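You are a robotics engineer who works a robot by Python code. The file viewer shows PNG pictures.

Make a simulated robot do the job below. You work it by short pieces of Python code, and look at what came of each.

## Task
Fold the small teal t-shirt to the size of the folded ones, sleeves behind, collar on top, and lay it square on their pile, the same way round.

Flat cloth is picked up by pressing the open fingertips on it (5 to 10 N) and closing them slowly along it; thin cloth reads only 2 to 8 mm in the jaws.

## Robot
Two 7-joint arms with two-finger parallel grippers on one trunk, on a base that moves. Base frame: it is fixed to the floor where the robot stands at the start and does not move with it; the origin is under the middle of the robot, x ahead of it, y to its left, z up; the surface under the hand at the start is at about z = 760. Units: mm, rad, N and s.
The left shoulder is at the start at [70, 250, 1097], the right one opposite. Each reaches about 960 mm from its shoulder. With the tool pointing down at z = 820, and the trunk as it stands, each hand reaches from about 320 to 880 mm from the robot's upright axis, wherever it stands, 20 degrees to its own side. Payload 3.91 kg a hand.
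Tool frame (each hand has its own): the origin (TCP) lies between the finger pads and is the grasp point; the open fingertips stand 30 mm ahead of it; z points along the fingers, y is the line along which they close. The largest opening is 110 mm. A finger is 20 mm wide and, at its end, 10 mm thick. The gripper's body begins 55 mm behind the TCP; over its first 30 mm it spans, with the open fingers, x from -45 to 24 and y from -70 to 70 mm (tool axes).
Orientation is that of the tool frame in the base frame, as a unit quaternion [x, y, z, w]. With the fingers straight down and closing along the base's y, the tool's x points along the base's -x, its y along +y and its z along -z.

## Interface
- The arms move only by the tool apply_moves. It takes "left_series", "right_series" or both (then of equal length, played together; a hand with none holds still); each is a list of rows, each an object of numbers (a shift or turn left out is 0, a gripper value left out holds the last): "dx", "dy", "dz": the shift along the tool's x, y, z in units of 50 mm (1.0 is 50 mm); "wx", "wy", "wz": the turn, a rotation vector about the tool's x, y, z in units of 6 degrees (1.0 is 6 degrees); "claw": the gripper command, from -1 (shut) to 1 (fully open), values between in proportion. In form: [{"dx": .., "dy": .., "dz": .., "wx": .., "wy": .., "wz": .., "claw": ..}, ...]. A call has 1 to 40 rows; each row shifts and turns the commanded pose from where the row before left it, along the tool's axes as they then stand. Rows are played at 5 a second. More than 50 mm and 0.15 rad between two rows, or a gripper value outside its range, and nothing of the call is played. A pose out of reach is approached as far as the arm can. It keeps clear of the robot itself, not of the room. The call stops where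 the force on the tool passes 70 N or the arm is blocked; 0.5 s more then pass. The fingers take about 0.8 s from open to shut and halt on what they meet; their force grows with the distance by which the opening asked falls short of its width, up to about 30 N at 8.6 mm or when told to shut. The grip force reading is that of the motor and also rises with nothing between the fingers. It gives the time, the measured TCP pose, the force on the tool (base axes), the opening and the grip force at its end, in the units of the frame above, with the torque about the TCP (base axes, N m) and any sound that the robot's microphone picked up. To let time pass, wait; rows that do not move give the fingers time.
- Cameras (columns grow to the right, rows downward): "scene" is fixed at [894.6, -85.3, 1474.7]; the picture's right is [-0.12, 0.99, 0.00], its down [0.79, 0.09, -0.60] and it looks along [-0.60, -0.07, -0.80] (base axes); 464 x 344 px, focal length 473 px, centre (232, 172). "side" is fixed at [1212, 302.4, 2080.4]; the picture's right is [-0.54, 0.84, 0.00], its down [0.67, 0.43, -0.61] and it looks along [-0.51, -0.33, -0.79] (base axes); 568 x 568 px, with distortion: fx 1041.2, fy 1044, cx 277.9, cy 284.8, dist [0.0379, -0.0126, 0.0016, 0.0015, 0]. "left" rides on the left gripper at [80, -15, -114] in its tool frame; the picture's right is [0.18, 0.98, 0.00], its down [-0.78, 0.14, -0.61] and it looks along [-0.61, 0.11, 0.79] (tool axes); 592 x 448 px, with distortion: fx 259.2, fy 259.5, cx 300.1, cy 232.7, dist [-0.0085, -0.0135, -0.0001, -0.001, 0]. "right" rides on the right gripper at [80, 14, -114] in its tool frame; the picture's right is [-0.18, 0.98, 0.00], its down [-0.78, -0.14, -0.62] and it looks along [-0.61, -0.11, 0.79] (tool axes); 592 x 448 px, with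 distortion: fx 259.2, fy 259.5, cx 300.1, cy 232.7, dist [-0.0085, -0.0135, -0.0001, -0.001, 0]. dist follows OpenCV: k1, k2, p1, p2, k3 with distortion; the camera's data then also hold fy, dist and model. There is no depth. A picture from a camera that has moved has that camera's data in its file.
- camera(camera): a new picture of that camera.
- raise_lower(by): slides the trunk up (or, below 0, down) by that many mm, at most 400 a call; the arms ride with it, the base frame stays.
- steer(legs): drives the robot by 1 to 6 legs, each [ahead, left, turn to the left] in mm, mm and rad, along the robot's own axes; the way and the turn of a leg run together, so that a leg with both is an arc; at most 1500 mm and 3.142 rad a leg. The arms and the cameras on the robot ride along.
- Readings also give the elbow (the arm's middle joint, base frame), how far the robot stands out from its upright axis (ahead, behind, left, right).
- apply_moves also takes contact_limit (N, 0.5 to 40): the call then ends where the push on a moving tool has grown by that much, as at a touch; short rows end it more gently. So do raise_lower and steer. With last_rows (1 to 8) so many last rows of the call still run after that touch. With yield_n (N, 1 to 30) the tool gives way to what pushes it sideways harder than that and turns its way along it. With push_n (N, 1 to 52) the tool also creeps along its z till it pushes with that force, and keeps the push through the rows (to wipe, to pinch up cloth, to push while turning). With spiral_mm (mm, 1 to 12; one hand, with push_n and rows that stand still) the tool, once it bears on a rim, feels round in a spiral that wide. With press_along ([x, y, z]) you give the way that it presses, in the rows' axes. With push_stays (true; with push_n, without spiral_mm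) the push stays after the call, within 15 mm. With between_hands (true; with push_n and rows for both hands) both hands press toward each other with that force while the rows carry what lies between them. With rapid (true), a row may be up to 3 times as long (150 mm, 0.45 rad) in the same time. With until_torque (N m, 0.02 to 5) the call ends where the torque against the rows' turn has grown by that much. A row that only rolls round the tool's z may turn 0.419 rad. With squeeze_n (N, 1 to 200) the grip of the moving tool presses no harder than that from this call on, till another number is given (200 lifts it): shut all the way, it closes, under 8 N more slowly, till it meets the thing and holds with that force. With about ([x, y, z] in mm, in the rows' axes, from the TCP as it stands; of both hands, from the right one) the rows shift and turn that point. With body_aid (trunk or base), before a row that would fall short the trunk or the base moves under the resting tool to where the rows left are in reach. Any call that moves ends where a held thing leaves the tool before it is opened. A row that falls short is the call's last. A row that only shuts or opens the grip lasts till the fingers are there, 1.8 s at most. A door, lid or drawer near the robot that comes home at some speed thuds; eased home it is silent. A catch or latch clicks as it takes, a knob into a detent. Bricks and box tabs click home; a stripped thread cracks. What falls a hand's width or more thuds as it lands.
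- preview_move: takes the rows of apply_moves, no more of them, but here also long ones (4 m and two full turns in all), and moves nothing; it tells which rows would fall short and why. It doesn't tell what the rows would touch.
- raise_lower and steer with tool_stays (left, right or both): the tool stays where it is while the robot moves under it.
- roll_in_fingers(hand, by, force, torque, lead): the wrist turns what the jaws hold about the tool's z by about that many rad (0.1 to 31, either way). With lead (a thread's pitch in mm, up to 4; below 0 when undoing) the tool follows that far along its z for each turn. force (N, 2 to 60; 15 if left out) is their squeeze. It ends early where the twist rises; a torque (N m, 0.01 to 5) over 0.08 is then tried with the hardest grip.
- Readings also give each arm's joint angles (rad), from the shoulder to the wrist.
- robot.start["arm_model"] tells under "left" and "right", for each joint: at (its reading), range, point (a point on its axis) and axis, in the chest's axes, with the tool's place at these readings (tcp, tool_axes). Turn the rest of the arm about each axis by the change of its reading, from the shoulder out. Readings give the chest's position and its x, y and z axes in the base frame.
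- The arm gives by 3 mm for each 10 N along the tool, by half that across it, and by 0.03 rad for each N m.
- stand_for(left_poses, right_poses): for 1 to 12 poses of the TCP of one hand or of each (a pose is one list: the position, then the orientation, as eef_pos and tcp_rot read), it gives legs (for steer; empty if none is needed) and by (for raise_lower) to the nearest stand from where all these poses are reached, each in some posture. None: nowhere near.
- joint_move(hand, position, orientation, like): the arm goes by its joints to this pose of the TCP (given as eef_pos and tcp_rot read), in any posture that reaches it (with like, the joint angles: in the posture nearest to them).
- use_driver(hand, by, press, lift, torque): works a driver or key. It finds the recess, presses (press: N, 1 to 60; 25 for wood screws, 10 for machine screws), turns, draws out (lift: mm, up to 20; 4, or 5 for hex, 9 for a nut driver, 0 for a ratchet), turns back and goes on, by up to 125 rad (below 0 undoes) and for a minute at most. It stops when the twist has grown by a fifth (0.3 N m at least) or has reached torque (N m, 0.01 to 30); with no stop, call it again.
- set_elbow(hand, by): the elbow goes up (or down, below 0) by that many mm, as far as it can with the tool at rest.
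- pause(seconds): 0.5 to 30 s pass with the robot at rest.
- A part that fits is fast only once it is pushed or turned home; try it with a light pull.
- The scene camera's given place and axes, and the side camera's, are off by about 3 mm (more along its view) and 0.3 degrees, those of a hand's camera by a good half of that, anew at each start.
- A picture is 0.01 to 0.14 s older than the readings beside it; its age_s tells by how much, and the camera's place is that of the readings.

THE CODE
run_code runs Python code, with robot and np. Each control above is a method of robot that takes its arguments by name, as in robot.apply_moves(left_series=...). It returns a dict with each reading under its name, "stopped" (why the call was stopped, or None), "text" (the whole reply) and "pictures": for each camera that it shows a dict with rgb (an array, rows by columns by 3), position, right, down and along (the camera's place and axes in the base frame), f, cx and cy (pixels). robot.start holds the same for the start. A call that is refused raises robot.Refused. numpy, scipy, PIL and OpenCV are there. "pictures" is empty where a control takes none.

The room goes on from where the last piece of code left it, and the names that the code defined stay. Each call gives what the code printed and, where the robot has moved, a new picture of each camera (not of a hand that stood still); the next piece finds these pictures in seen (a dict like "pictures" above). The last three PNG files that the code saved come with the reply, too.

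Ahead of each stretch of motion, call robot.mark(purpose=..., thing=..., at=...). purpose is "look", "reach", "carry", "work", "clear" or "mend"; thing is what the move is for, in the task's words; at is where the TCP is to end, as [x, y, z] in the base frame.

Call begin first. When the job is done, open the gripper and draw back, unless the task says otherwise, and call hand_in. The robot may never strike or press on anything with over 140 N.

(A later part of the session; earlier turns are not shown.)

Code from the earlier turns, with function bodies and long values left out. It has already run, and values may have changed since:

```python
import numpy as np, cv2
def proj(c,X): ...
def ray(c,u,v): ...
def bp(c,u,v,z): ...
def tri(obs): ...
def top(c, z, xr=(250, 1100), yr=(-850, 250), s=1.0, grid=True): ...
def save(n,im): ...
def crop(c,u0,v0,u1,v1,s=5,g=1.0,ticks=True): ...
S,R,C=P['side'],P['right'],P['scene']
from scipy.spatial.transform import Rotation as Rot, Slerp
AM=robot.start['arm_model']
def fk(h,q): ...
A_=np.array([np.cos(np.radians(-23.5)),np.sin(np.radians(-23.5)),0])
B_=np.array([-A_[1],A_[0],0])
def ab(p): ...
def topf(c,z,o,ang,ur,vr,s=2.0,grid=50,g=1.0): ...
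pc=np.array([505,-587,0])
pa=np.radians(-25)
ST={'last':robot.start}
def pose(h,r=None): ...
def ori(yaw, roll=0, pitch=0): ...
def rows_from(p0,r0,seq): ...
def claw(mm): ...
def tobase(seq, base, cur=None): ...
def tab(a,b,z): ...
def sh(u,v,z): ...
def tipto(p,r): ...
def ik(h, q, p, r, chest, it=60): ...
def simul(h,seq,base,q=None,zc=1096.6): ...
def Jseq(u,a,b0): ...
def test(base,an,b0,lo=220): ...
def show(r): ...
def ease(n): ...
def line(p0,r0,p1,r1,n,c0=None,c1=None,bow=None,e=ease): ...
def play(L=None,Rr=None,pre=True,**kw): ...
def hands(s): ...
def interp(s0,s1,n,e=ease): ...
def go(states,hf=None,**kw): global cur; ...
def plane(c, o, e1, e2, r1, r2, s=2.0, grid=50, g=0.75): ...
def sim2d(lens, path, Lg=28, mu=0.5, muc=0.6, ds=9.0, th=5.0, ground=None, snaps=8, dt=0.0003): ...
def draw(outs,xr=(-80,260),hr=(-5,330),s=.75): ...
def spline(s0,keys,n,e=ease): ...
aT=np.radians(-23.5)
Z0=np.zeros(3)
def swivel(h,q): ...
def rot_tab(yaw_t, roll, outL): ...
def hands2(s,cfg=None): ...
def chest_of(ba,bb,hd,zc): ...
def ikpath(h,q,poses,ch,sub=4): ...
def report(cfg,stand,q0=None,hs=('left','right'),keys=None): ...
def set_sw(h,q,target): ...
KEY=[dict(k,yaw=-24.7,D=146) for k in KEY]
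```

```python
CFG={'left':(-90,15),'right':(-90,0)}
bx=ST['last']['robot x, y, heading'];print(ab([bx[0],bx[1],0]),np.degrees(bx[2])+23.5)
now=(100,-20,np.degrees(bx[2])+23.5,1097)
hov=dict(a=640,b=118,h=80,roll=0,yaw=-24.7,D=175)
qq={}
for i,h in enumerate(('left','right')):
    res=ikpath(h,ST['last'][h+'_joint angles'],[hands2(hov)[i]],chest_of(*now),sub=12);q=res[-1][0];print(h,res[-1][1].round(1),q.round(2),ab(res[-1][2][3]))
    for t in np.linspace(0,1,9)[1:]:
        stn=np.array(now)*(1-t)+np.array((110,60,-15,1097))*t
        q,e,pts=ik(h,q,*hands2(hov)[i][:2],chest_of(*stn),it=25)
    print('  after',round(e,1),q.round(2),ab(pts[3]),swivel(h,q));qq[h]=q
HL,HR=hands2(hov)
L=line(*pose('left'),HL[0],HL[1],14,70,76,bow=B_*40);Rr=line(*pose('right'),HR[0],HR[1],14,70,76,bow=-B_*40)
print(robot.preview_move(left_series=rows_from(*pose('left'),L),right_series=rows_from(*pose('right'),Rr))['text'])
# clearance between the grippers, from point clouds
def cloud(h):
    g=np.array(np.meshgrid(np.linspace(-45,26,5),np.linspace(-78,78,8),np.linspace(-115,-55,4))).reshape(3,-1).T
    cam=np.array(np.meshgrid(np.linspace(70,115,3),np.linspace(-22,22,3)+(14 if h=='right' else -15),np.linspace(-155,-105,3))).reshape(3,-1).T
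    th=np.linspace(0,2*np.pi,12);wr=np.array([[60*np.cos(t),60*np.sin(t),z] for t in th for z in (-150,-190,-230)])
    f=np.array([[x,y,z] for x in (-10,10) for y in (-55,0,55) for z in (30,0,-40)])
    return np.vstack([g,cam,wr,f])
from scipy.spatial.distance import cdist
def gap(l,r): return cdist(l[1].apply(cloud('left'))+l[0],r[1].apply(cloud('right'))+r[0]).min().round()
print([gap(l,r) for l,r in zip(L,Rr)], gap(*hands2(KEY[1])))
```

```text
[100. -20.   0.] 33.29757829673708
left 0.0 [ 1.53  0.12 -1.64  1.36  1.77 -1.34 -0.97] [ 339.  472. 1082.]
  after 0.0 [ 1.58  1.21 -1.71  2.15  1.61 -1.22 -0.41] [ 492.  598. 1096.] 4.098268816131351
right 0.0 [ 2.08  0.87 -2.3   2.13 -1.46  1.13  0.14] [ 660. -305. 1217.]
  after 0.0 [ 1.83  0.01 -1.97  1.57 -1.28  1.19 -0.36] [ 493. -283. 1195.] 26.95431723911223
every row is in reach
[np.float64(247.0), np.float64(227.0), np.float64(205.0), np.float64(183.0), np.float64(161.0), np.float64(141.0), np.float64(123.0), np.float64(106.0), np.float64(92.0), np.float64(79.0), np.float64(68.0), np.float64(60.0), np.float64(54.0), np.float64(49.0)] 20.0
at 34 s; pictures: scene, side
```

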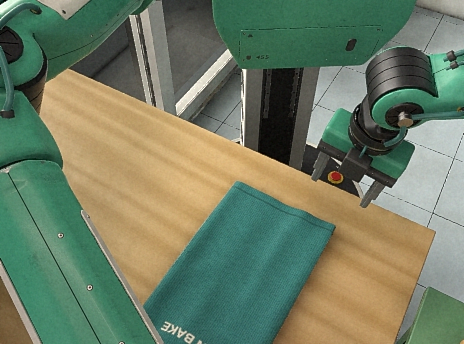

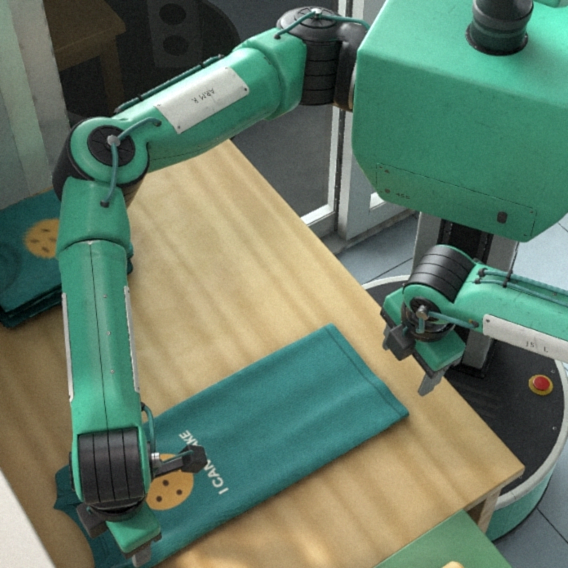

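```python
CFG={'left':(-90,20),'right':(-90,0)}
hov=dict(a=640,b=115.5,h=60,roll=0,yaw=-24.5,D=165)
HL,HR=hands2(hov)
L=line(*pose('left'),HL[0],HL[1],15,70,76,bow=B_*40);Rr=line(*pose('right'),HR[0],HR[1],15,70,76,bow=-B_*40)
print(min(gap(l,r) for l,r in zip(L,Rr)))
robot.mark(purpose='reach',thing='small teal t-shirt, middle of the folded strip',at=[float(x) for x in hands2(dict(hov,h=0,D=145))[0][0]])
r=play(L,Rr)
if r is not None and r['stopped'] is None:
    r=show(robot.steer(legs=[[23,80,-0.843]],tool_stays='both'));print(r['text'])
```

```text
48.0
t 38.3 stopped None base [83.7, -58.6, 0.171] chest [88.6, -58.8, 1095.8]
left [671.4 -64.7 850.5] [642. 208. 850.] z [-0.141 -0.312 -0.94 ] F [-0.4, 0.2, 0.1] open 76.0 grip 0.0 elbow [ 332.  478. 1059.]
right [ 598.1 -223.7  851.1] [638.  33. 851.] z [ 0.001 -0.002 -1.   ] F [-0.1, -0.2, 0.1] open 76.0 grip 0.0 elbow [ 670. -312. 1176.]
t 45.8 stopped None base [121.1, 10.4, -0.674] chest [129.4, 10.1, 1096.2]
left [671.1 -66.4 850.6] [642. 207. 851.] z [-0.138 -0.314 -0.939] F [0.7, -0.5, 0.6] open 76.0 grip 0.0 elbow [ 483.  604. 1085.]
right [ 598.1 -225.8  851.2] [639.  31. 851.] z [-0.002 -0.004 -1.   ] F [-0.2, -0.2, -0.2] open 76.0 grip 0.0 elbow [ 496. -292. 1160.]
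clock: 45.8
left_eef_pos: [671.1, -66.4, 850.6]
left_tcp_rot: [0.831, 0.529, -0.145, 0.097]
left_wrist_force: [0.7, -0.5, 0.6]
left_torque: [0.09, 0.07, -0.04]
left_opening: 76.0
left_finger_force: 0.0
left_joint angles: [1.504, 1.246, -1.688, 2.159, 1.593, -1.11, -0.452]
left_elbow: [683.8, 361.0, 1085.2]
right_eef_pos: [598.1, -225.8, 851.2]
right_tcp_rot: [0.843, 0.538, -0.002, 0.001]
right_wrist_force: [-0.2, -0.2, -0.2]
right_torque: [0.02, -0.04, 0.0]
right_opening: 76.0
right_finger_force: 0.0
right_joint angles: [1.745, 0.017, -1.908, 1.569, -1.389, 1.243, -0.321]
right_elbow: [338.0, -465.9, 1160.0]
trunk travel left (down, up): [-531.0, 409.0]
robot x, y, heading: [121.1, 10.4, -0.674]
stands out: [580.0, 290.0, 700.0, 310.0]
chest position: [129.4, 10.1, 1096.2]
chest axes: [[0.7791, -0.6268, -0.0036], [0.6268, 0.7792, -0.002], [0.0041, -0.0007, 1.0]]
at 46 s; pictures: scene, right, left, side
```

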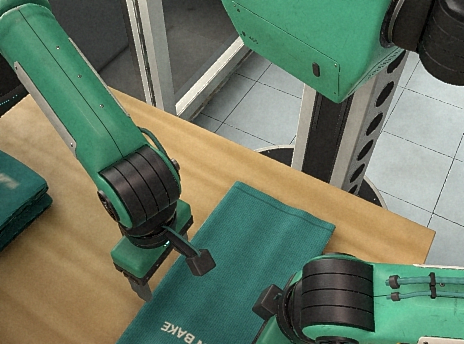

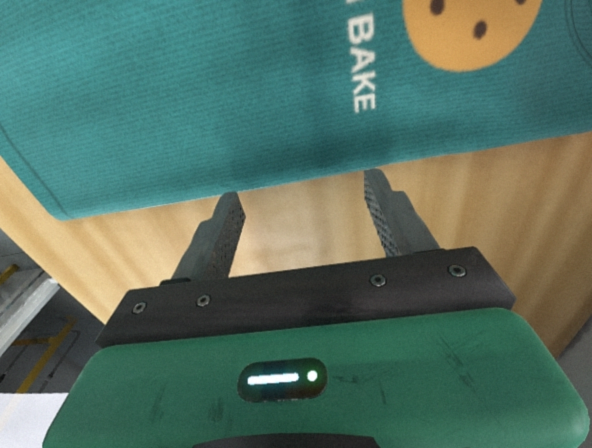

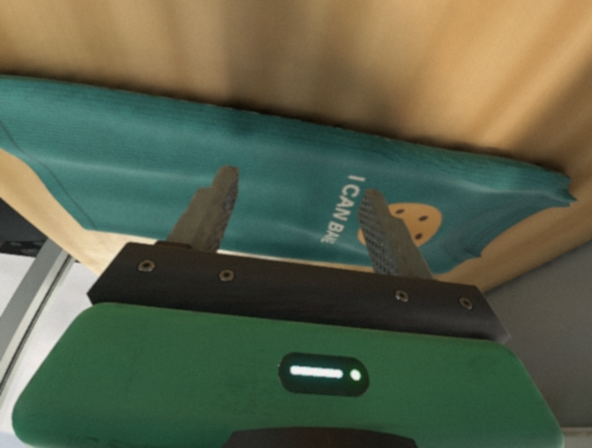

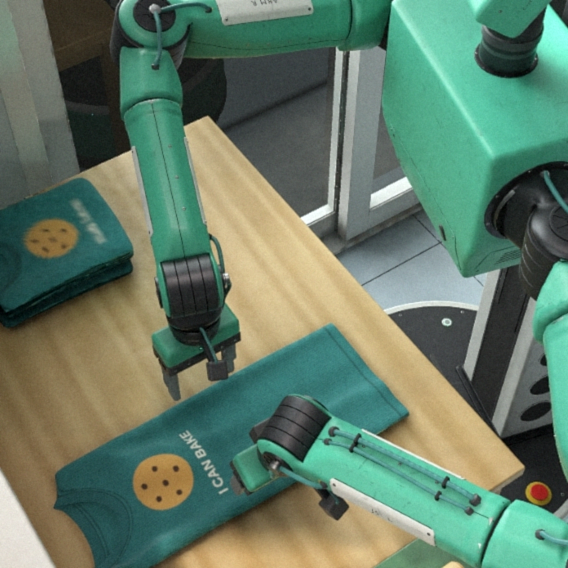

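```python
save('a.png',np.hstack([topf(seen[k],z,Z0,aT,(380,920),(-20,250),1.7,g=.7) for k,z in (('left',772),('right',773),('side',772))]))
Sd=seen['side'];
for nm,o in [('I',[(seen['left'],354,177),(Sd,222.5,490)]),('E',[(seen['right'],365,108),(Sd,184,434)]),('chip',[(seen['right'],480,29),(Sd,154.5,471)])]:
    X,e=tri(o);print(nm,ab(X),e)
```

```text
I [690. 172. 774.] [array([ 1.2, -1.1]), array([ 0.1, -1. ])]
E [690.  61. 765.] [array([-2.8, -3.6]), array([-1.9, -1. ])]
chip [756.  95. 777.] [array([-2.8, -4.8]), array([-1.9, -1.2])]
at 46 s; pictures: a.png
```

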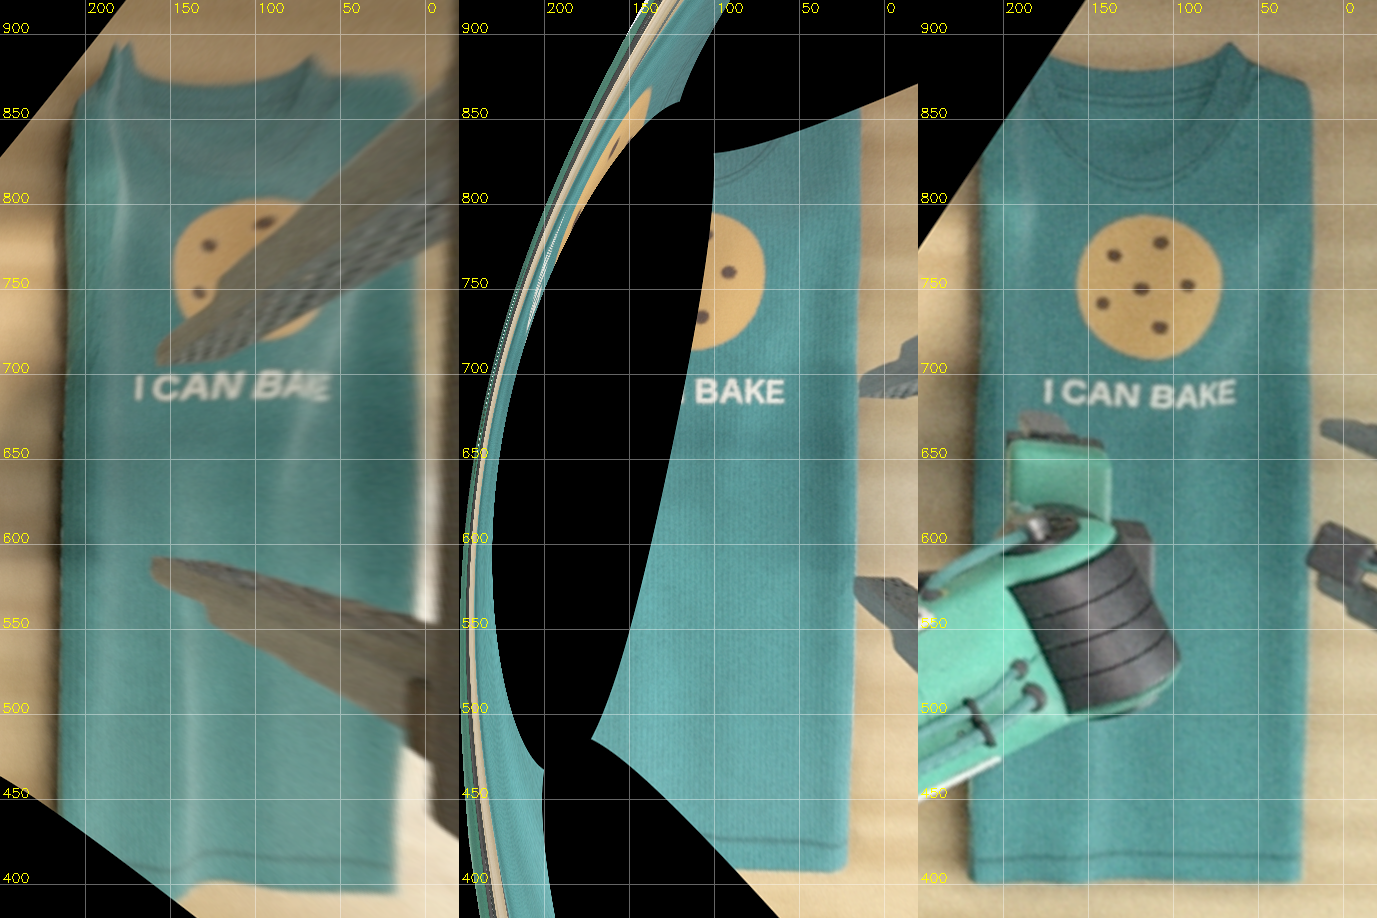

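```python
cur=dict(a=641.5,b=114,h=10,roll=0,yaw=-24.3,D=144,w=76)
HL,HR=hands2(cur)
r=play(line(*pose('left'),HL[0],HL[1],5),line(*pose('right'),HR[0],HR[1],5))
still=[{'dz':0.0}]*7
r=show(robot.apply_moves(left_series=still,right_series=still,push_n=8))
if r['left_wrist_force'][2]>5 and r['right_wrist_force'][2]>5:
    cl=[{'claw':float(claw(w))} for w in np.linspace(76,0,13)[1:]]+[{'claw':-1.0}]*2
    r=show(robot.apply_moves(left_series=cl,right_series=cl,push_n=8))
```

```text
t 48.5 stopped None base [121.1, 10.4, -0.674] chest [129.4, 9.9, 1096.2]
left [666.6 -77.  800.4] [642. 195. 800.] z [-0.139 -0.315 -0.939] F [0.7, 0.1, 1.3] open 76.0 grip 0.0 elbow [ 497.  592. 1067.]
right [ 602.9 -218.   801.9] [640.  40. 802.] z [ 0.001 -0.002 -1.   ] F [-0.1, 0.1, 0.1] open 75.0 grip 0.2 elbow [ 503. -279. 1129.]
t 50.0 stopped None base [121.1, 10.4, -0.674] chest [128.3, 10.5, 1096.2]
left [666.  -78.8 798.3] [642. 193. 798.] z [-0.141 -0.316 -0.938] F [0.6, 1.3, 8.0] open 76.0 grip 0.0 elbow [ 499.  590. 1066.]
right [ 603.3 -217.4  791.8] [640.  41. 792.] z [ 0.002 -0.003 -1.   ] F [-0.3, -0.1, 6.6] open 75.0 grip 0.1 elbow [ 504. -277. 1122.]
t 55.6 stopped None base [121.1, 10.4, -0.674] chest [128.1, 10.6, 1096.1]
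left [666.2 -79.6 798.5] [643. 193. 798.] z [-0.145 -0.318 -0.937] F [0.4, -0.1, 8.9] open 7.8 grip 23.7 elbow [ 499.  590. 1065.]
right [ 603.1 -217.7  791.8] [640.  41. 792.] z [ 0.002  0.001 -1.   ] F [0.5, 1.5, 8.3] open 6.8 grip 26.9 elbow [ 504. -278. 1121.]
at 56 s; pictures: scene, right, left, side
```

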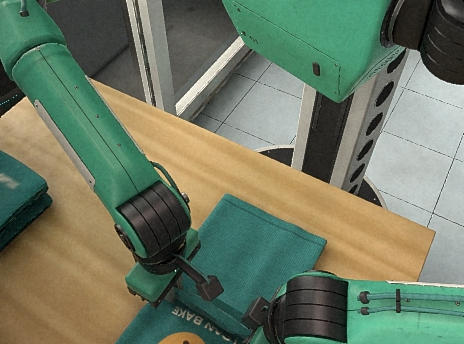

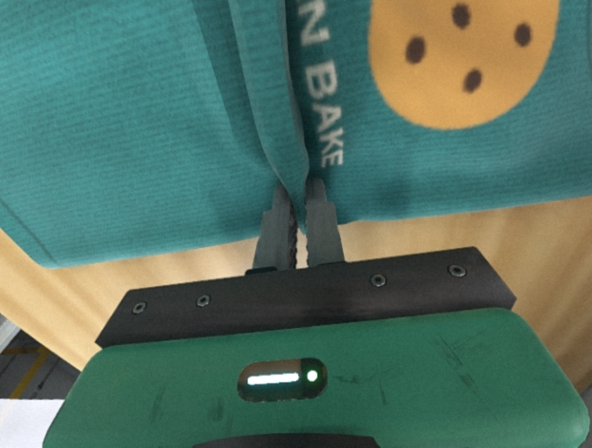

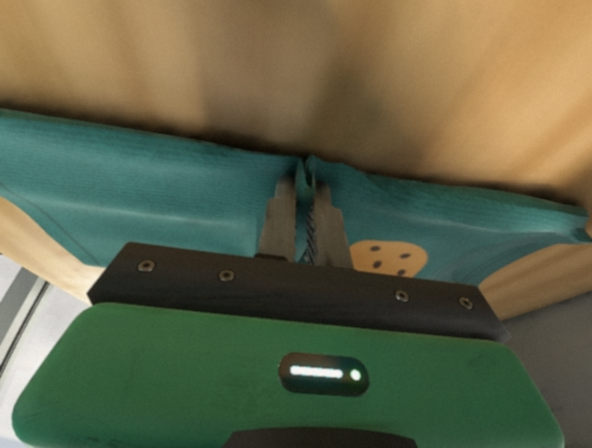

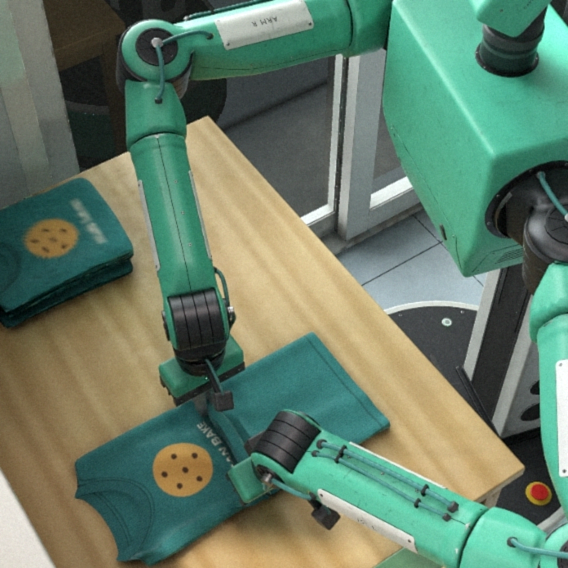

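```python
save('b.png',crop(seen['left'],200,100,420,260,5,.6))
p,_=pose('left')
robot.mark(purpose='work',thing='small teal t-shirt, lift by the middle to fold it in half',at=[float(p[0]),float(p[1]),float(p[2]+220)])
r=show(robot.raise_lower(by=220))
```

```text
t 58.8 stopped None base [121.1, 10.4, -0.674] chest [130.7, 9.4, 1316.6]
left [ 666.5  -79.2 1014.2] [ 643.  193. 1014.] z [-0.144 -0.315 -0.938] F [0.6, -0.6, 0.3] open 7.8 grip 22.3 elbow [ 500.  589. 1285.]
right [ 603.8 -218.4 1007.5] [ 641.   40. 1008.] z [ 0.  0. -1.] F [-0.3, 0.2, -0.4] open 6.8 grip 26.1 elbow [ 504. -278. 1340.]
at 59 s; pictures: scene, right, left, side, b.png
```

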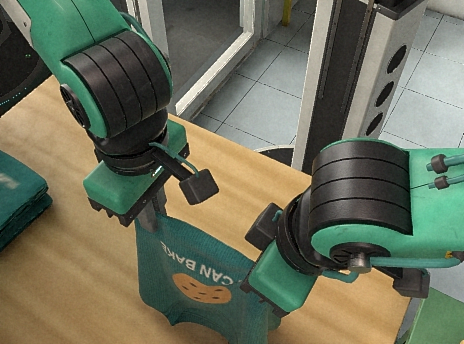

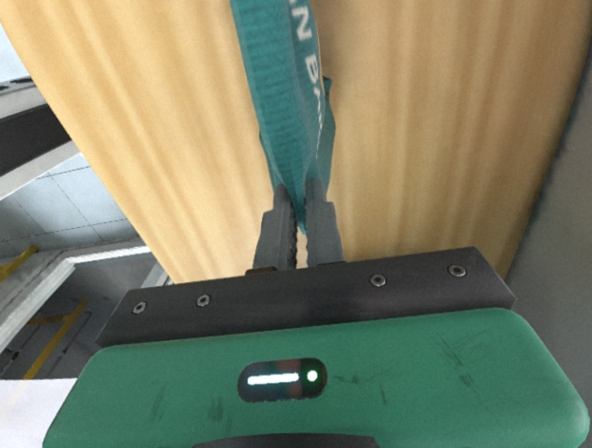

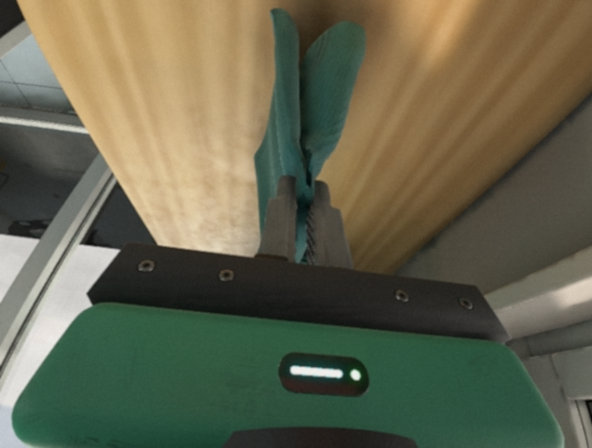

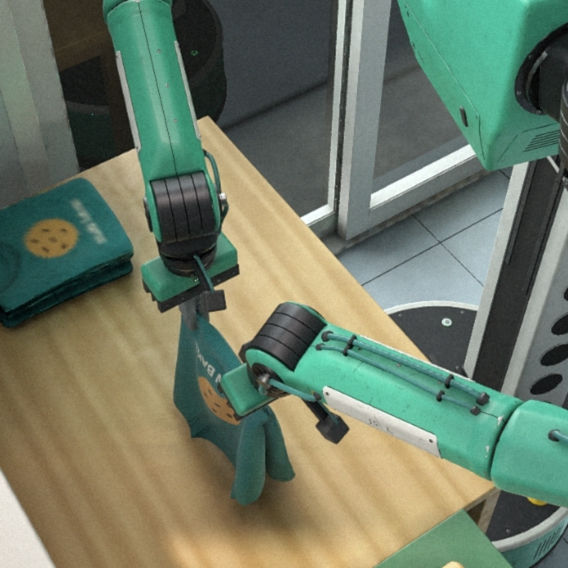

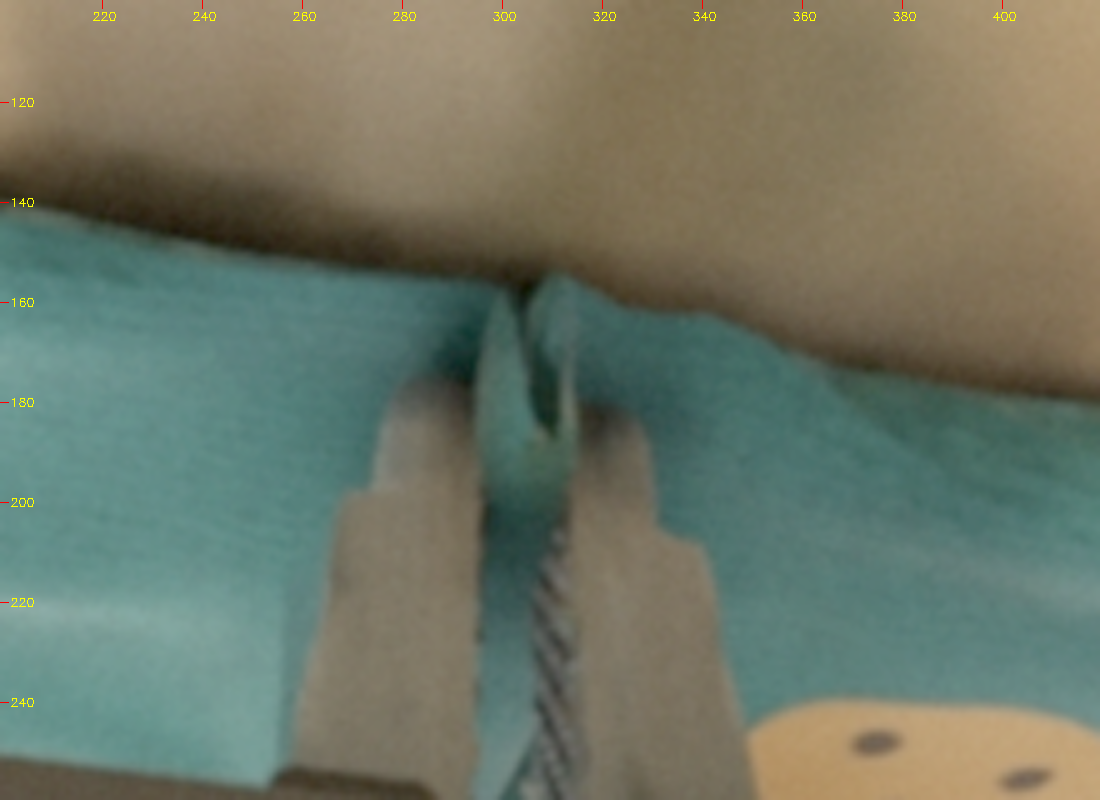

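```python
save('a.png',crop(seen['side'],150,290,320,520,5,.7))
save('b.png',crop(seen['scene'],120,190,300,344,6,.7))
save('c.png',crop(seen['left'],230,0,400,220,5,.7))
for nm,o in [('collar tip R',[(seen['scene'],172.5,325),(seen['side'],191,437)]),('shoulder R',[(seen['scene'],140,296),(seen['side'],174,398)]),('hemL',[(seen['left'],275,9),(seen['side'],292,480)]),('shL',[(seen['left'],350,22),(seen['side'],247,504)])]:
    X,e=tri(o);print(nm,ab(X),e)
```

```text
collar tip R [686.  78. 772.] [array([ 0.5, -0.8]), array([-0.8,  0.6])]
shoulder R [673.   7. 770.] [array([ 0.5, -0.9]), array([-0.8,  0.7])]
hemL [598. 202. 753.] [array([-1. , -3.8]), array([-1.9, -1.3])]
shL [676. 211. 781.] [array([ 0. , -1.4]), array([-0.6, -0.6])]
at 59 s; pictures: a.png, b.png, c.png
```

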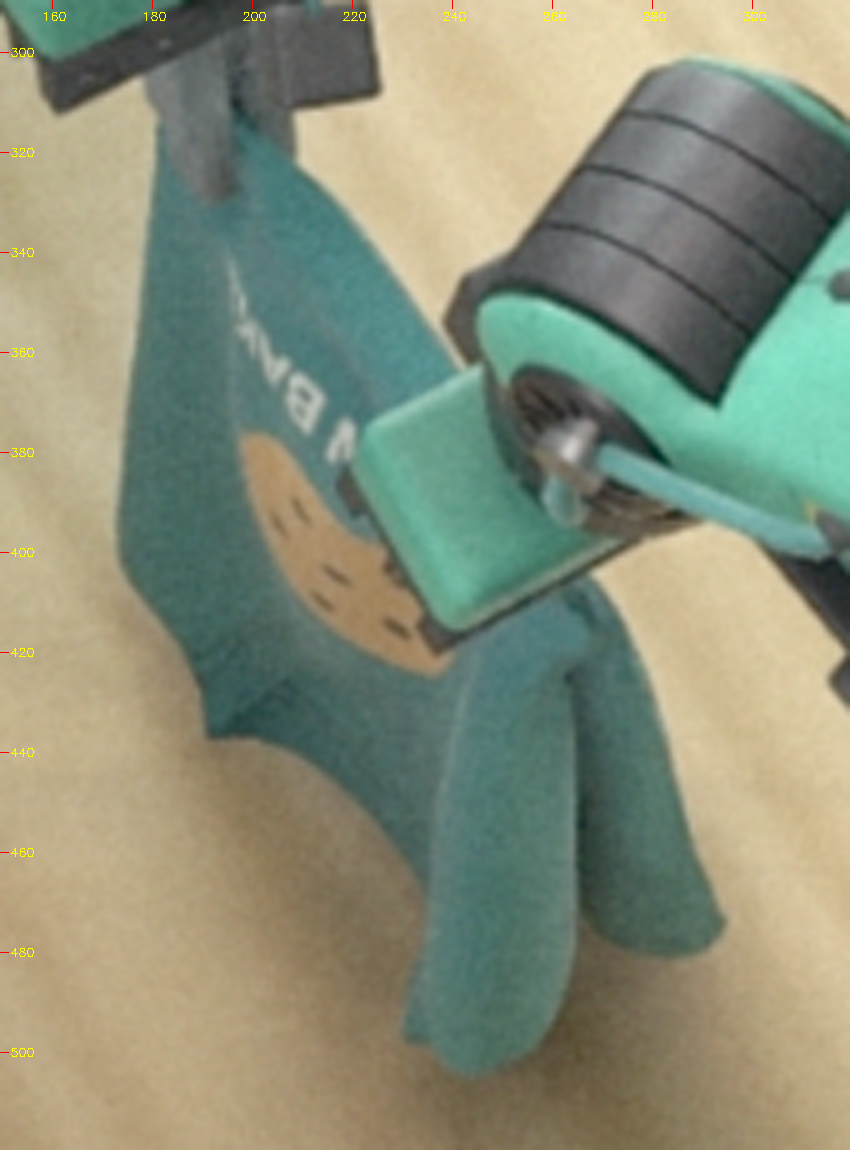

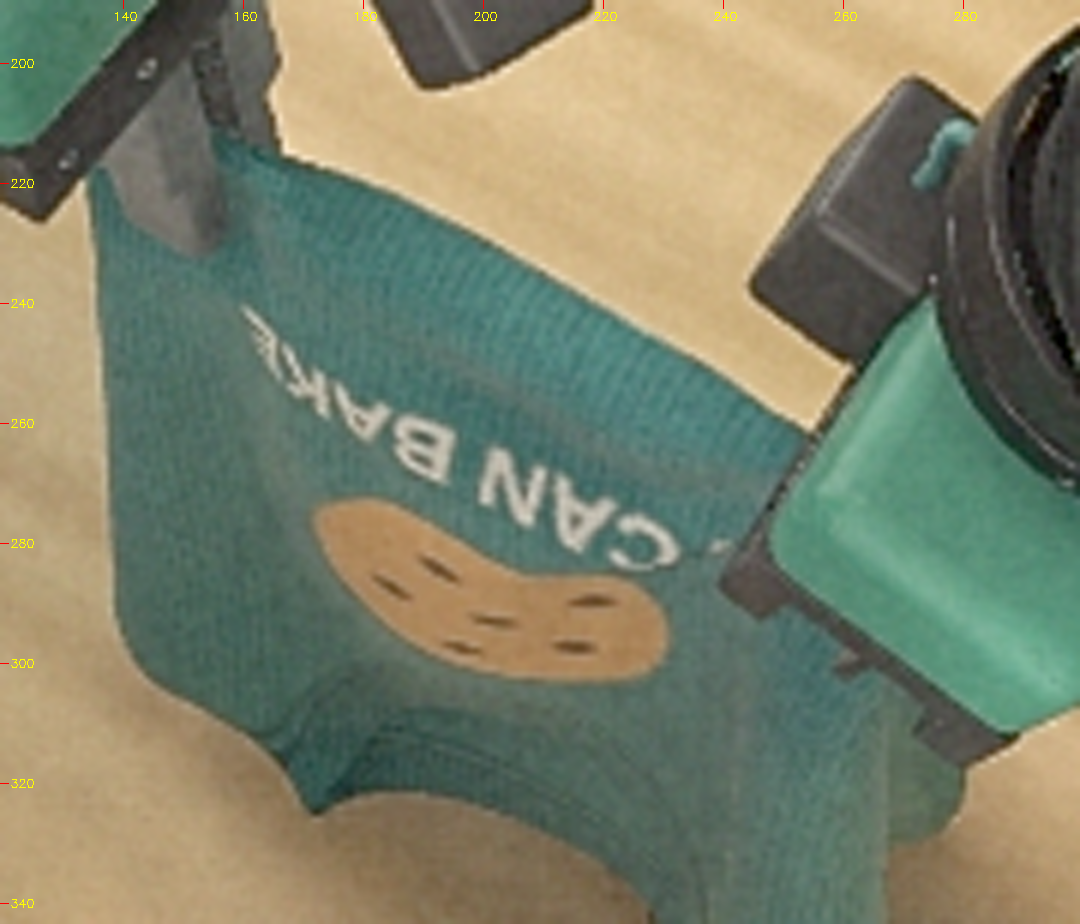

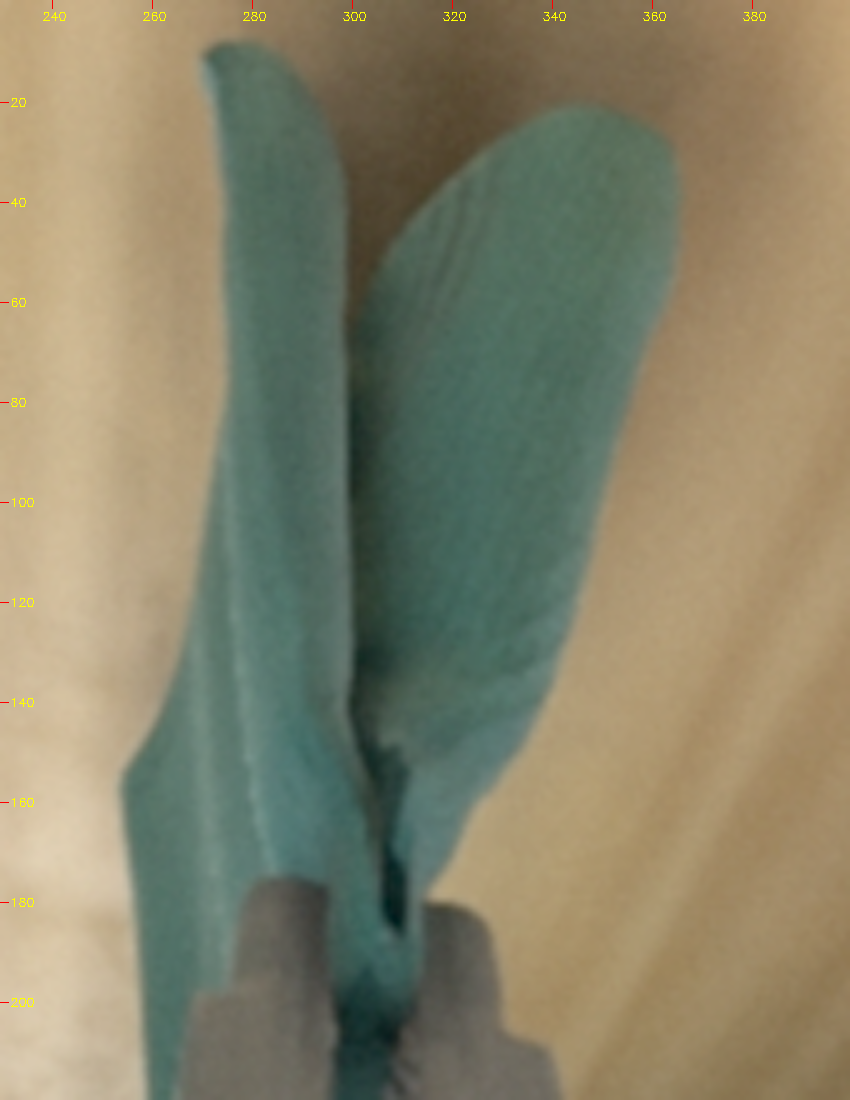

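```python
# sill from the earlier right-hand picture at the top of the first lift
rr=ori(-23.4);cam=dict(R);cam['position']=np.array([859.3,-151.4,1196.6])+rr.apply([80,14,-114])
for k,v in (('right',[-0.18,0.98,0]),('down',[-0.78,-0.14,-0.62]),('along',[-0.61,-0.11,0.79])): cam[k]=rr.apply(v)
for u,v in [(200,203),(77,219),(500,151)]:
    o,d=ray(cam,u,v);ts=np.linspace(50,1200,2000);X=o+ts[:,None]*d;i=np.argmin(abs(X@A_-(931+60*(X[:,2]-760)/1320)));print('sill',ab(X[i]))
tl=pose('left')[0]+pose('left')[1].apply([0,0,30]);tr_=pose('right')[0]+pose('right')[1].apply([0,0,30]);print(ab(tl),ab(tr_))
def bl(a): return -339-0.026*(a-609)
base_=dict(yaw=-25,D=144)
KEY=[dict(a=720,b=20,h=280,roll=20),dict(a=820,b=-160,h=290,roll=32),dict(a=885,b=bl(885),h=250,roll=35),dict(a=770,b=bl(770),h=222,roll=35),dict(a=690,b=bl(690),h=145,roll=38),dict(a=609,b=bl(609),h=68,roll=40),dict(a=565,b=bl(565),h=125,roll=30)]
KEY=[dict(k,**base_) for k in KEY]
ch=(np.array(ST['last']['chest position']),np.array(ST['last']['chest axes']).T)
qR=ST['last']['right_joint angles']
for k0,sw in [(0,-70),(1,-70),(2,-75)]:
    q=qR;print('set at',k0)
    if k0:
        res=ikpath('right',q,[hands2(k)[1] for k in KEY[:k0]],ch);q=res[-1][0];print('  before',[ab(x[2][3]) for x in res])
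    q2=set_sw('right',q,sw);print('  elbow dz',(fk('right',q2)[2][3]-fk('right',q)[2][3])[2].round(),swivel('right',q2))
    for q,e,pts in ikpath('right',q2,[hands2(k)[1] for k in KEY[k0:]],ch): print('     e',round(e),q.round(2),'sw',round(swivel('right',q)),'el',ab(pts[3]))
for q,e,pts in ikpath('left',ST['last']['left_joint angles'],[hands2(k)[0] for k in KEY],ch): print('L    e',round(e),q.round(2),'sw',round(swivel('left',q)),'el',ab(pts[3]))
```

```text
sill [941.  37. 982.]
sill [ 940. -180.  968.]
sill [941. 460. 971.]
[643. 183. 986.] [641.  40. 978.]
set at 0
  elbow dz -271.0 -49.26062324509449
     e 0 [ 0.97  0.11 -1.    1.65 -2.5   1.8  -0.71] sw -43 el [ 429. -313. 1099.]
     e 0 [ 1.    0.35 -0.88  1.49 -2.48  1.45 -1.01] sw -39 el [ 396. -403. 1122.]
     e 0 [ 1.05  0.43 -0.8   1.03 -2.32  1.12 -1.44] sw -39 el [ 390. -432. 1146.]
     e 0 [ 0.81  0.67 -0.77  1.5  -2.35  1.17 -1.26] sw -33 el [ 285. -492. 1107.]
     e 0 [ 0.55  0.81 -0.75  1.69 -2.45  0.98 -1.15] sw -26 el [ 196. -510. 1081.]
     e 0 [ 0.29  0.89 -0.73  1.77 -2.62  0.77 -1.04] sw -19 el [ 119. -514. 1072.]
     e 0 [ 0.35  1.02 -0.72  1.95 -2.42  1.03 -1.04] sw -15 el [ 111. -544. 1117.]
set at 1
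  before [array([ 477., -347., 1396.])]
  elbow dz -355.0 -63.80877650023649
     e 0 [ 0.84  0.18 -0.57  1.49 -2.73  1.58 -1.23] sw -60 el [ 392. -336. 1065.]
     e 0 [ 0.95  0.3  -0.45  1.03 -2.57  1.24 -1.59] sw -59 el [ 397. -387. 1107.]
     e 0 [ 0.65  0.47 -0.39  1.51 -2.55  1.34 -1.47] sw -54 el [ 293. -426. 1042.]
     e 0 [ 0.35  0.55 -0.34  1.69 -2.58  1.17 -1.44] sw -50 el [ 191. -431. 1002.]
     e 0 [ 0.07  0.61 -0.28  1.77 -2.62  0.95 -1.44] sw -44 el [  96. -425.  989.]
     e 0 [ 0.09  0.71 -0.25  1.95 -2.52  1.27 -1.36] sw -40 el [  92. -458. 1015.]
set at 2
  before [array([ 477., -347., 1396.]), array([ 429., -436., 1381.])]
  elbow dz -329.0 -66.40850426950684
     e 0 [ 0.93  0.25 -0.35  1.03 -2.65  1.27 -1.64] sw -65 el [ 401. -370. 1098.]
     e 0 [ 0.62  0.39 -0.29  1.51 -2.62  1.39 -1.55] sw -61 el [ 298. -400. 1026.]
     e 0 [ 0.32  0.46 -0.22  1.69 -2.63  1.22 -1.54] sw -58 el [ 196. -400.  982.]
     e 0 [ 0.04  0.5  -0.17  1.77 -2.64  1.01 -1.57] sw -53 el [  97. -389.  966.]
     e 0 [ 0.06  0.59 -0.14  1.95 -2.57  1.34 -1.48] sw -50 el [  94. -420.  985.]
L    e 0 [ 1.48  0.96 -1.68  2.06  1.14 -1.02 -0.17] sw 4 el [ 566.  525. 1290.]
L    e 0 [ 1.48  0.48 -1.67  1.62  0.95 -1.02 -0.09] sw 2 el [ 640.  349. 1279.]
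L    e 0 [ 1.4  -0.08 -1.66  0.81  1.01 -0.85 -0.32] sw 0 el [ 609.  132. 1245.]
L    e 0 [ 1.38  0.01 -1.74  1.24  0.78 -1.01  0.08] sw 2 el [ 620.  167. 1235.]
L    e 0 [ 1.25 -0.02 -1.84  1.36  0.52 -1.08  0.33] sw 0 el [ 604.  159. 1186.]
L    e 0 [ 1.1  -0.09 -1.94  1.37  0.31 -1.16  0.5 ] sw -3 el [ 571.  141. 1131.]
L    e 0 [ 1.17 -0.05 -1.83  1.55  0.53 -1.24  0.46] sw -6 el [ 587.  150. 1155.]
at 59 s; pictures: none, as the robot has not moved
```

```python
def hands3(s):
    (pl_,rl,c),(pr_,rr_,_)=hands2(s)
    yw=np.radians(s['yaw']);u=np.array([np.cos(yw),np.sin(yw),0]);ro=np.radians(s['roll']);up=np.array([0,0,np.cos(ro)])-u*np.sin(ro)
    return (pl_+up*5,rl,c),(pr_-up*1,rr_,c)
cur=dict(a=642,b=111.5,h=218,roll=0,yaw=-24.4,D=144)
st=spline(cur,[dict(a=665,b=85,h=262,roll=8),dict(a=730,b=0,h=288,roll=21),dict(a=800,b=-125,h=292,roll=31,yaw=-25)],13)
robot.mark(purpose='carry',thing='folded small teal t-shirt to the pile',at=[float(x) for x in hands3(dict(a=609,b=-339,h=68,roll=40,yaw=-25,D=144))[0][0]])
r=go(st,hands3)
q=np.array(r['right_joint angles']);q2=set_sw('right',q,-64);dz=float((fk('right',q2)[2][3]-fk('right',q)[2][3])[2]);print(swivel('right',q),swivel('right',q2),dz)
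if r['stopped'] is None:
    r=show(robot.set_elbow(hand='right',by=round(dz)));print(r['text'][:200],r['right_joint angles'],swivel('right',r['right_joint angles']))
```

```text
t 62.8 stopped None base [121.1, 10.4, -0.674] chest [130.2, 7.2, 1316.9]
left [ 703.6 -351.5 1083.5] [ 785.  -42. 1084.] z [ 0.3   -0.507 -0.808] F [1.3, -2.0, 1.3] open 7.4 grip 22.6 elbow [ 628.  388. 1286.]
right [ 638.7 -492.4 1078.8] [ 782. -197. 1079.] z [ 0.471 -0.217 -0.855] F [0.2, 1.0, -0.5] open 6.8 grip 25.6 elbow [ 431. -431. 1387.]
25.078508911311243 -63.567379203132695 -338.8230856621311
t 65.4 stopped None base [121.0, 10.4, -0.674] chest [130.2, 8.3, 1316.8]
left [ 703.5 -351.5 1083.3] [ 785.  -42. 1083.] z [ 0.298 -0.508 -0.808] F [0.6, -3.2, 1.1] open 7.4 grip 22.2 elbow [ 629.  387. 1285.]
right [ 639.7 -491.3 1079. ] [ 783. -195. 1079.] z [ 0.472 -0.213 -0.856] F [0.9, 2.0, -0.5] open 6.8 grip 25.8 elbow [ 387. -308. 1047.]
clock: 65.4
left_eef_pos: [703.5, -351.5, 1083.3]
left_tcp_rot: [0.825, 0.473, 0.003, 0.31]
left_wrist_force: [0.6, -3.2, 1.1]
left_torque: [0.24, 0.3, -0.1]
left_opening: 7.4
left_finger_force: 22.2
 [0.784, 0.106, -0.539, 1.578, -2.81, 1.669, -1.215] -64.40248819995459
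at 65 s; pictures: scene, right, left, side
```

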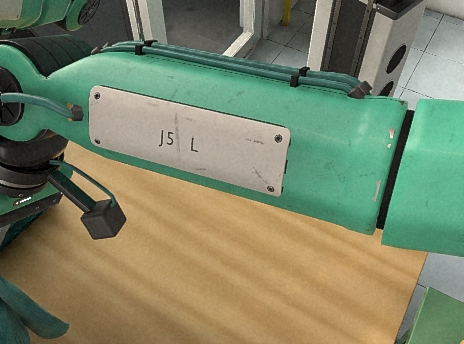

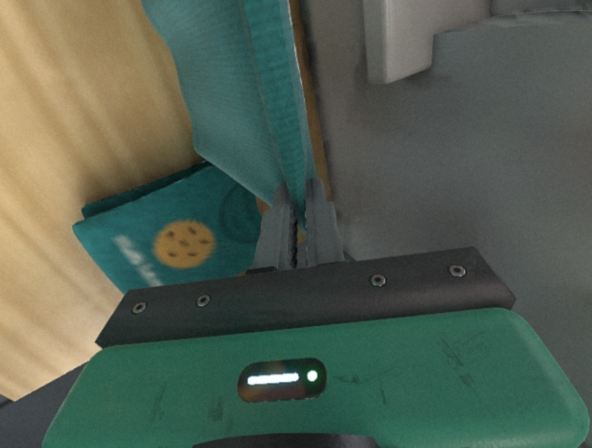

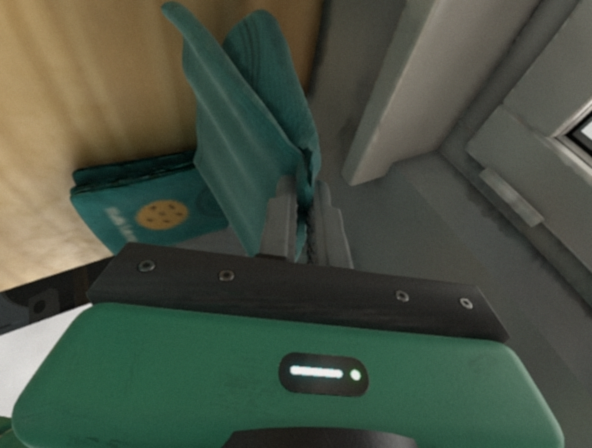

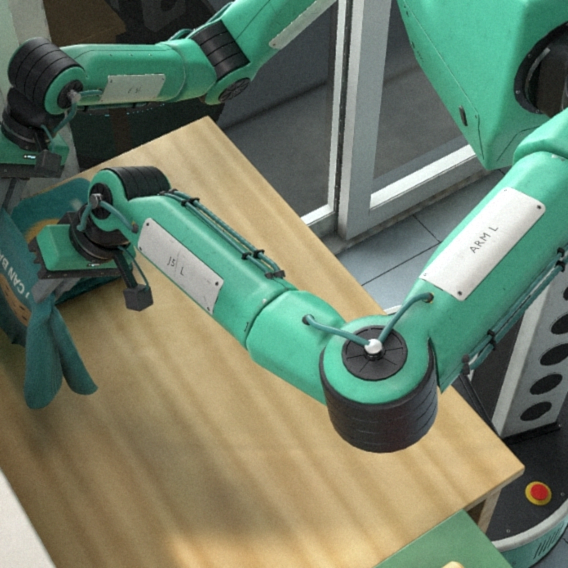

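```python
save('a.png',np.hstack([topf(seen[k],809,pc,pa,(-170,190),(-150,150),1.7,g=.6) for k in ('left','right')]+[topf(S,809,pc,pa,(-170,190),(-150,150),1.7,g=.6)]))
for nm,o in [('hem corner L',[(seen['left'],163,7),(seen['side'],97,390),(seen['scene'],69,327)]),('shoulder L',[(seen['left'],263,11),(seen['side'],37,408)]),('hem R',[(seen['left'],195,161),(seen['right'],195,150)]),('cookie',[(seen['left'],163,214.5),(seen['right'],185,245)])]:
    X,e=tri(o);print(nm,ab(X),e)
save('b.png',crop(seen['left'],50,0,350,280,4,.6))
save('c.png',crop(seen['right'],50,0,350,300,3,.6))
```

```text
hem corner L [772. -31. 828.] [array([-2.4, -4.5]), array([-2. ,  1.1]), array([-0.9, -2.7])]
shoulder L [856. -27. 867.] [array([-0.1, -0.2]), array([-0.1, -0.1])]
hem R [ 768. -202.  852.] [array([ 1.8, -0.3]), array([-1.9,  0.7])]
cookie [ 698. -326.  828.] [array([ 2.5, -0.8]), array([-2.8,  1.4])]
at 65 s; pictures: a.png, b.png, c.png
```

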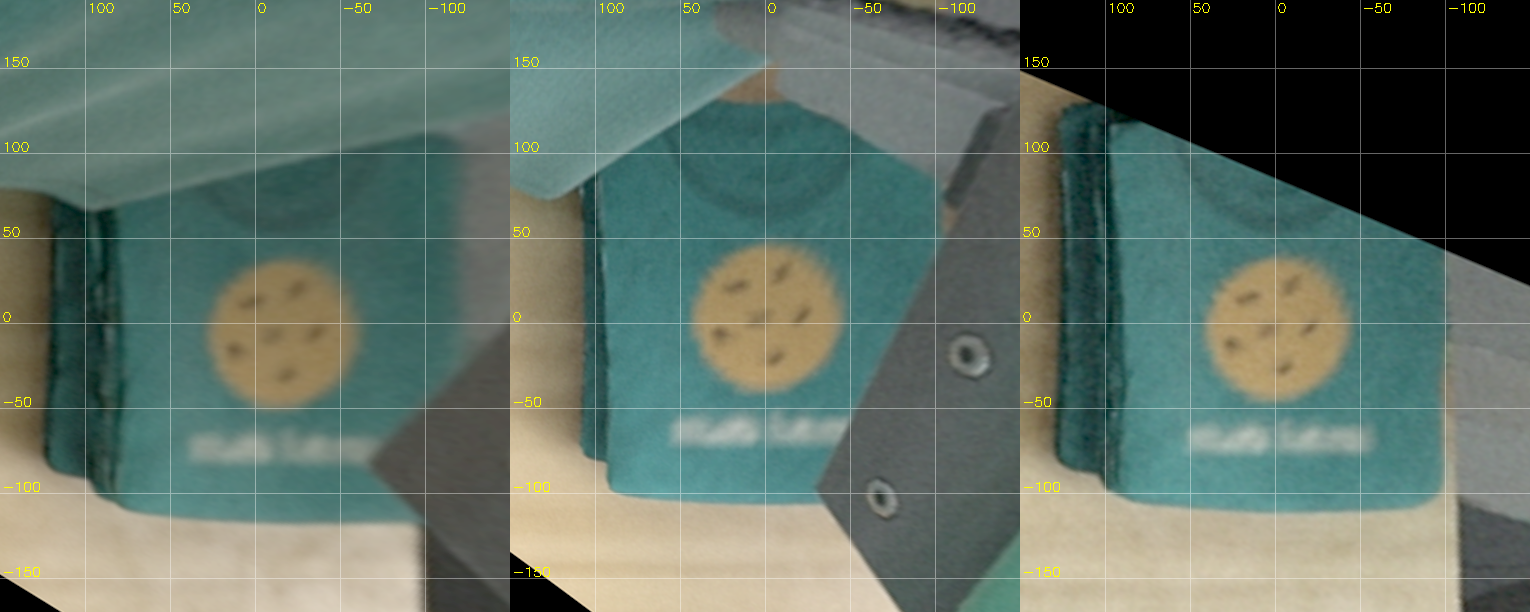

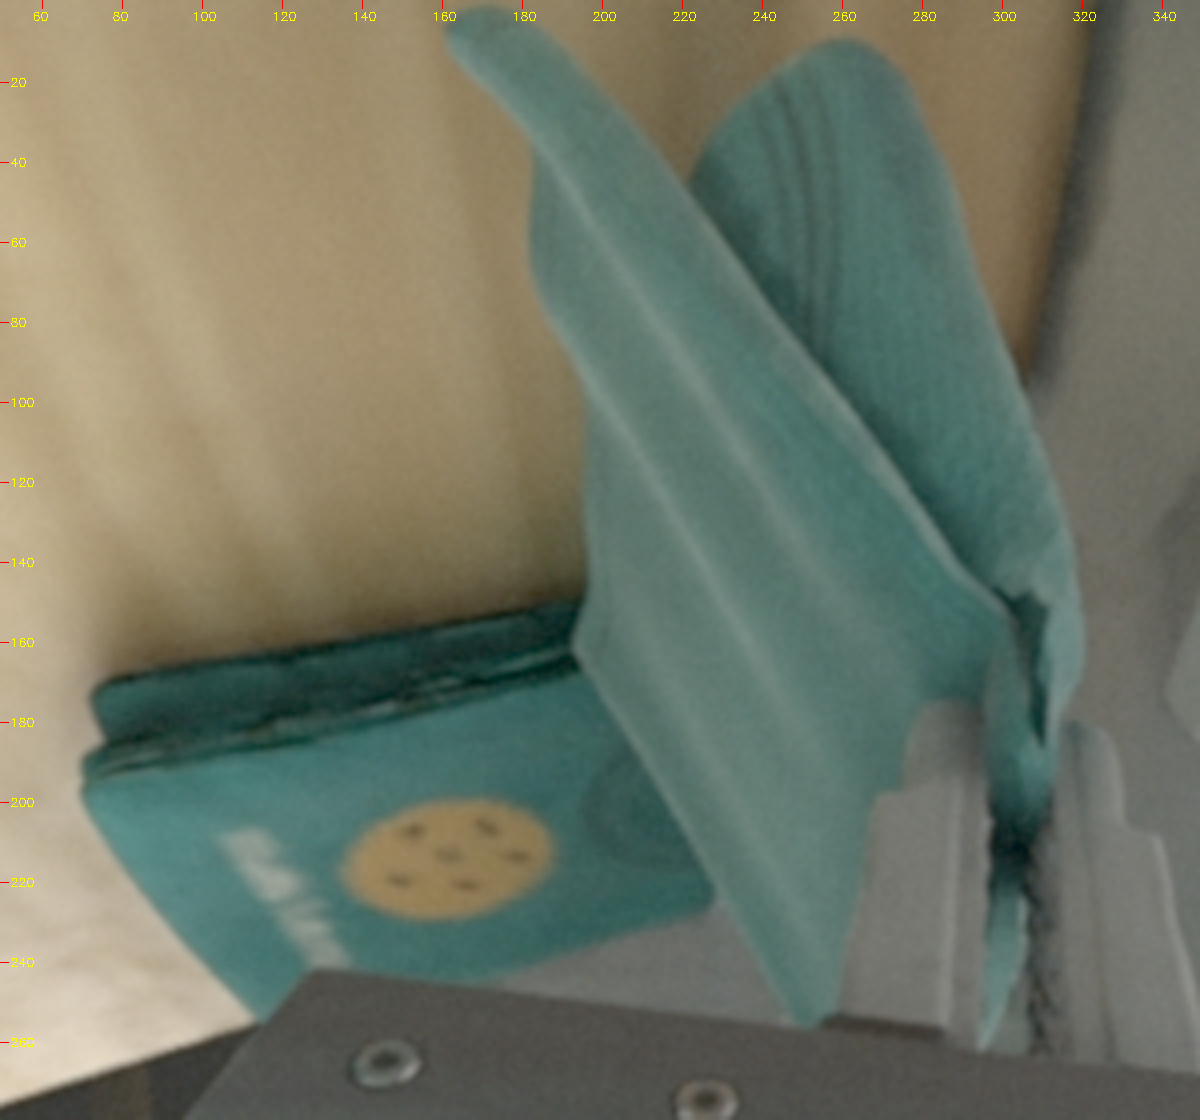

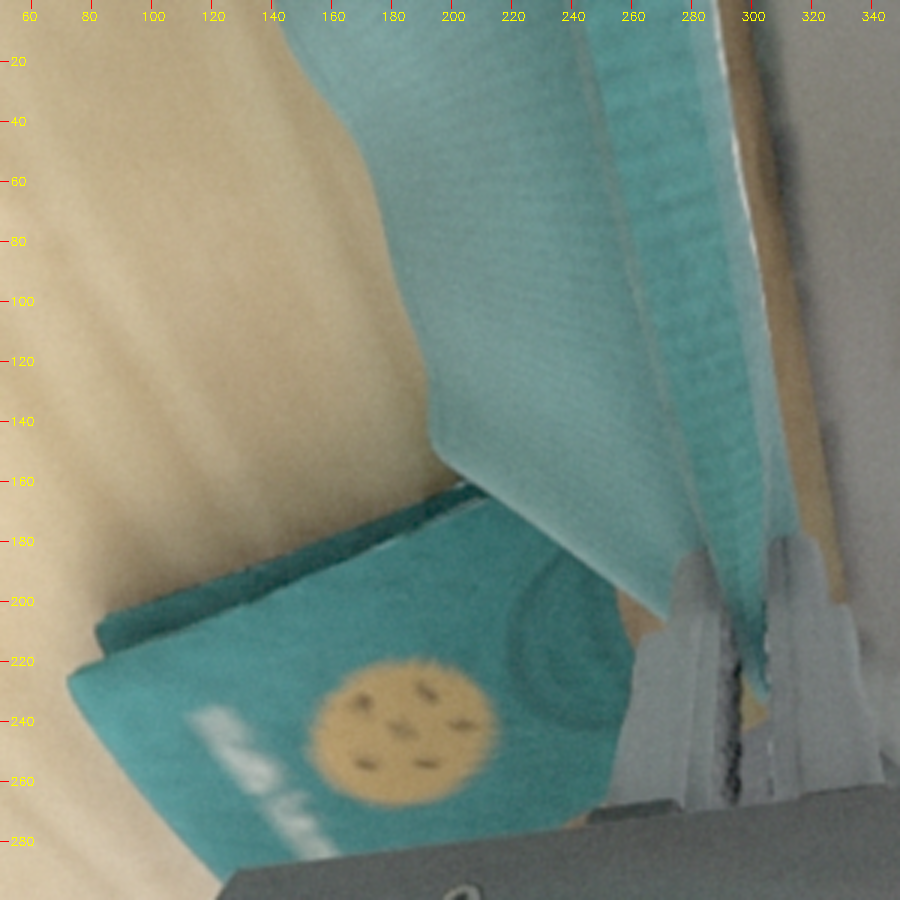

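```python
st=spline(cur,[dict(a=850,b=-240,h=286,roll=34,D=143),dict(a=876,b=-325,h=262,roll=35),dict(a=876,b=bl(876),h=240,roll=35)],12)
r=go(st,hands3)
print(r['right_joint angles'],swivel('right',r['right_joint angles']))
```

```text
t 69.0 stopped None base [121.1, 10.4, -0.674] chest [129.5, 5.3, 1315.8]
left [ 681.3 -586.6 1029.3] [ 859. -266. 1029.] z [ 0.339 -0.539 -0.771] F [0.3, -3.1, 1.5] open 7.4 grip 21.8 elbow [ 611.  142. 1243.]
right [ 618.1 -726.9 1025.1] [ 857. -420. 1025.] z [ 0.518 -0.244 -0.82 ] F [0.6, 1.9, -0.7] open 6.8 grip 25.3 elbow [ 378. -423. 1117.]
[0.965, 0.401, -0.651, 1.096, -2.436, 1.182, -1.477] -46.47110206097409
at 69 s; pictures: scene, right, left, side
```

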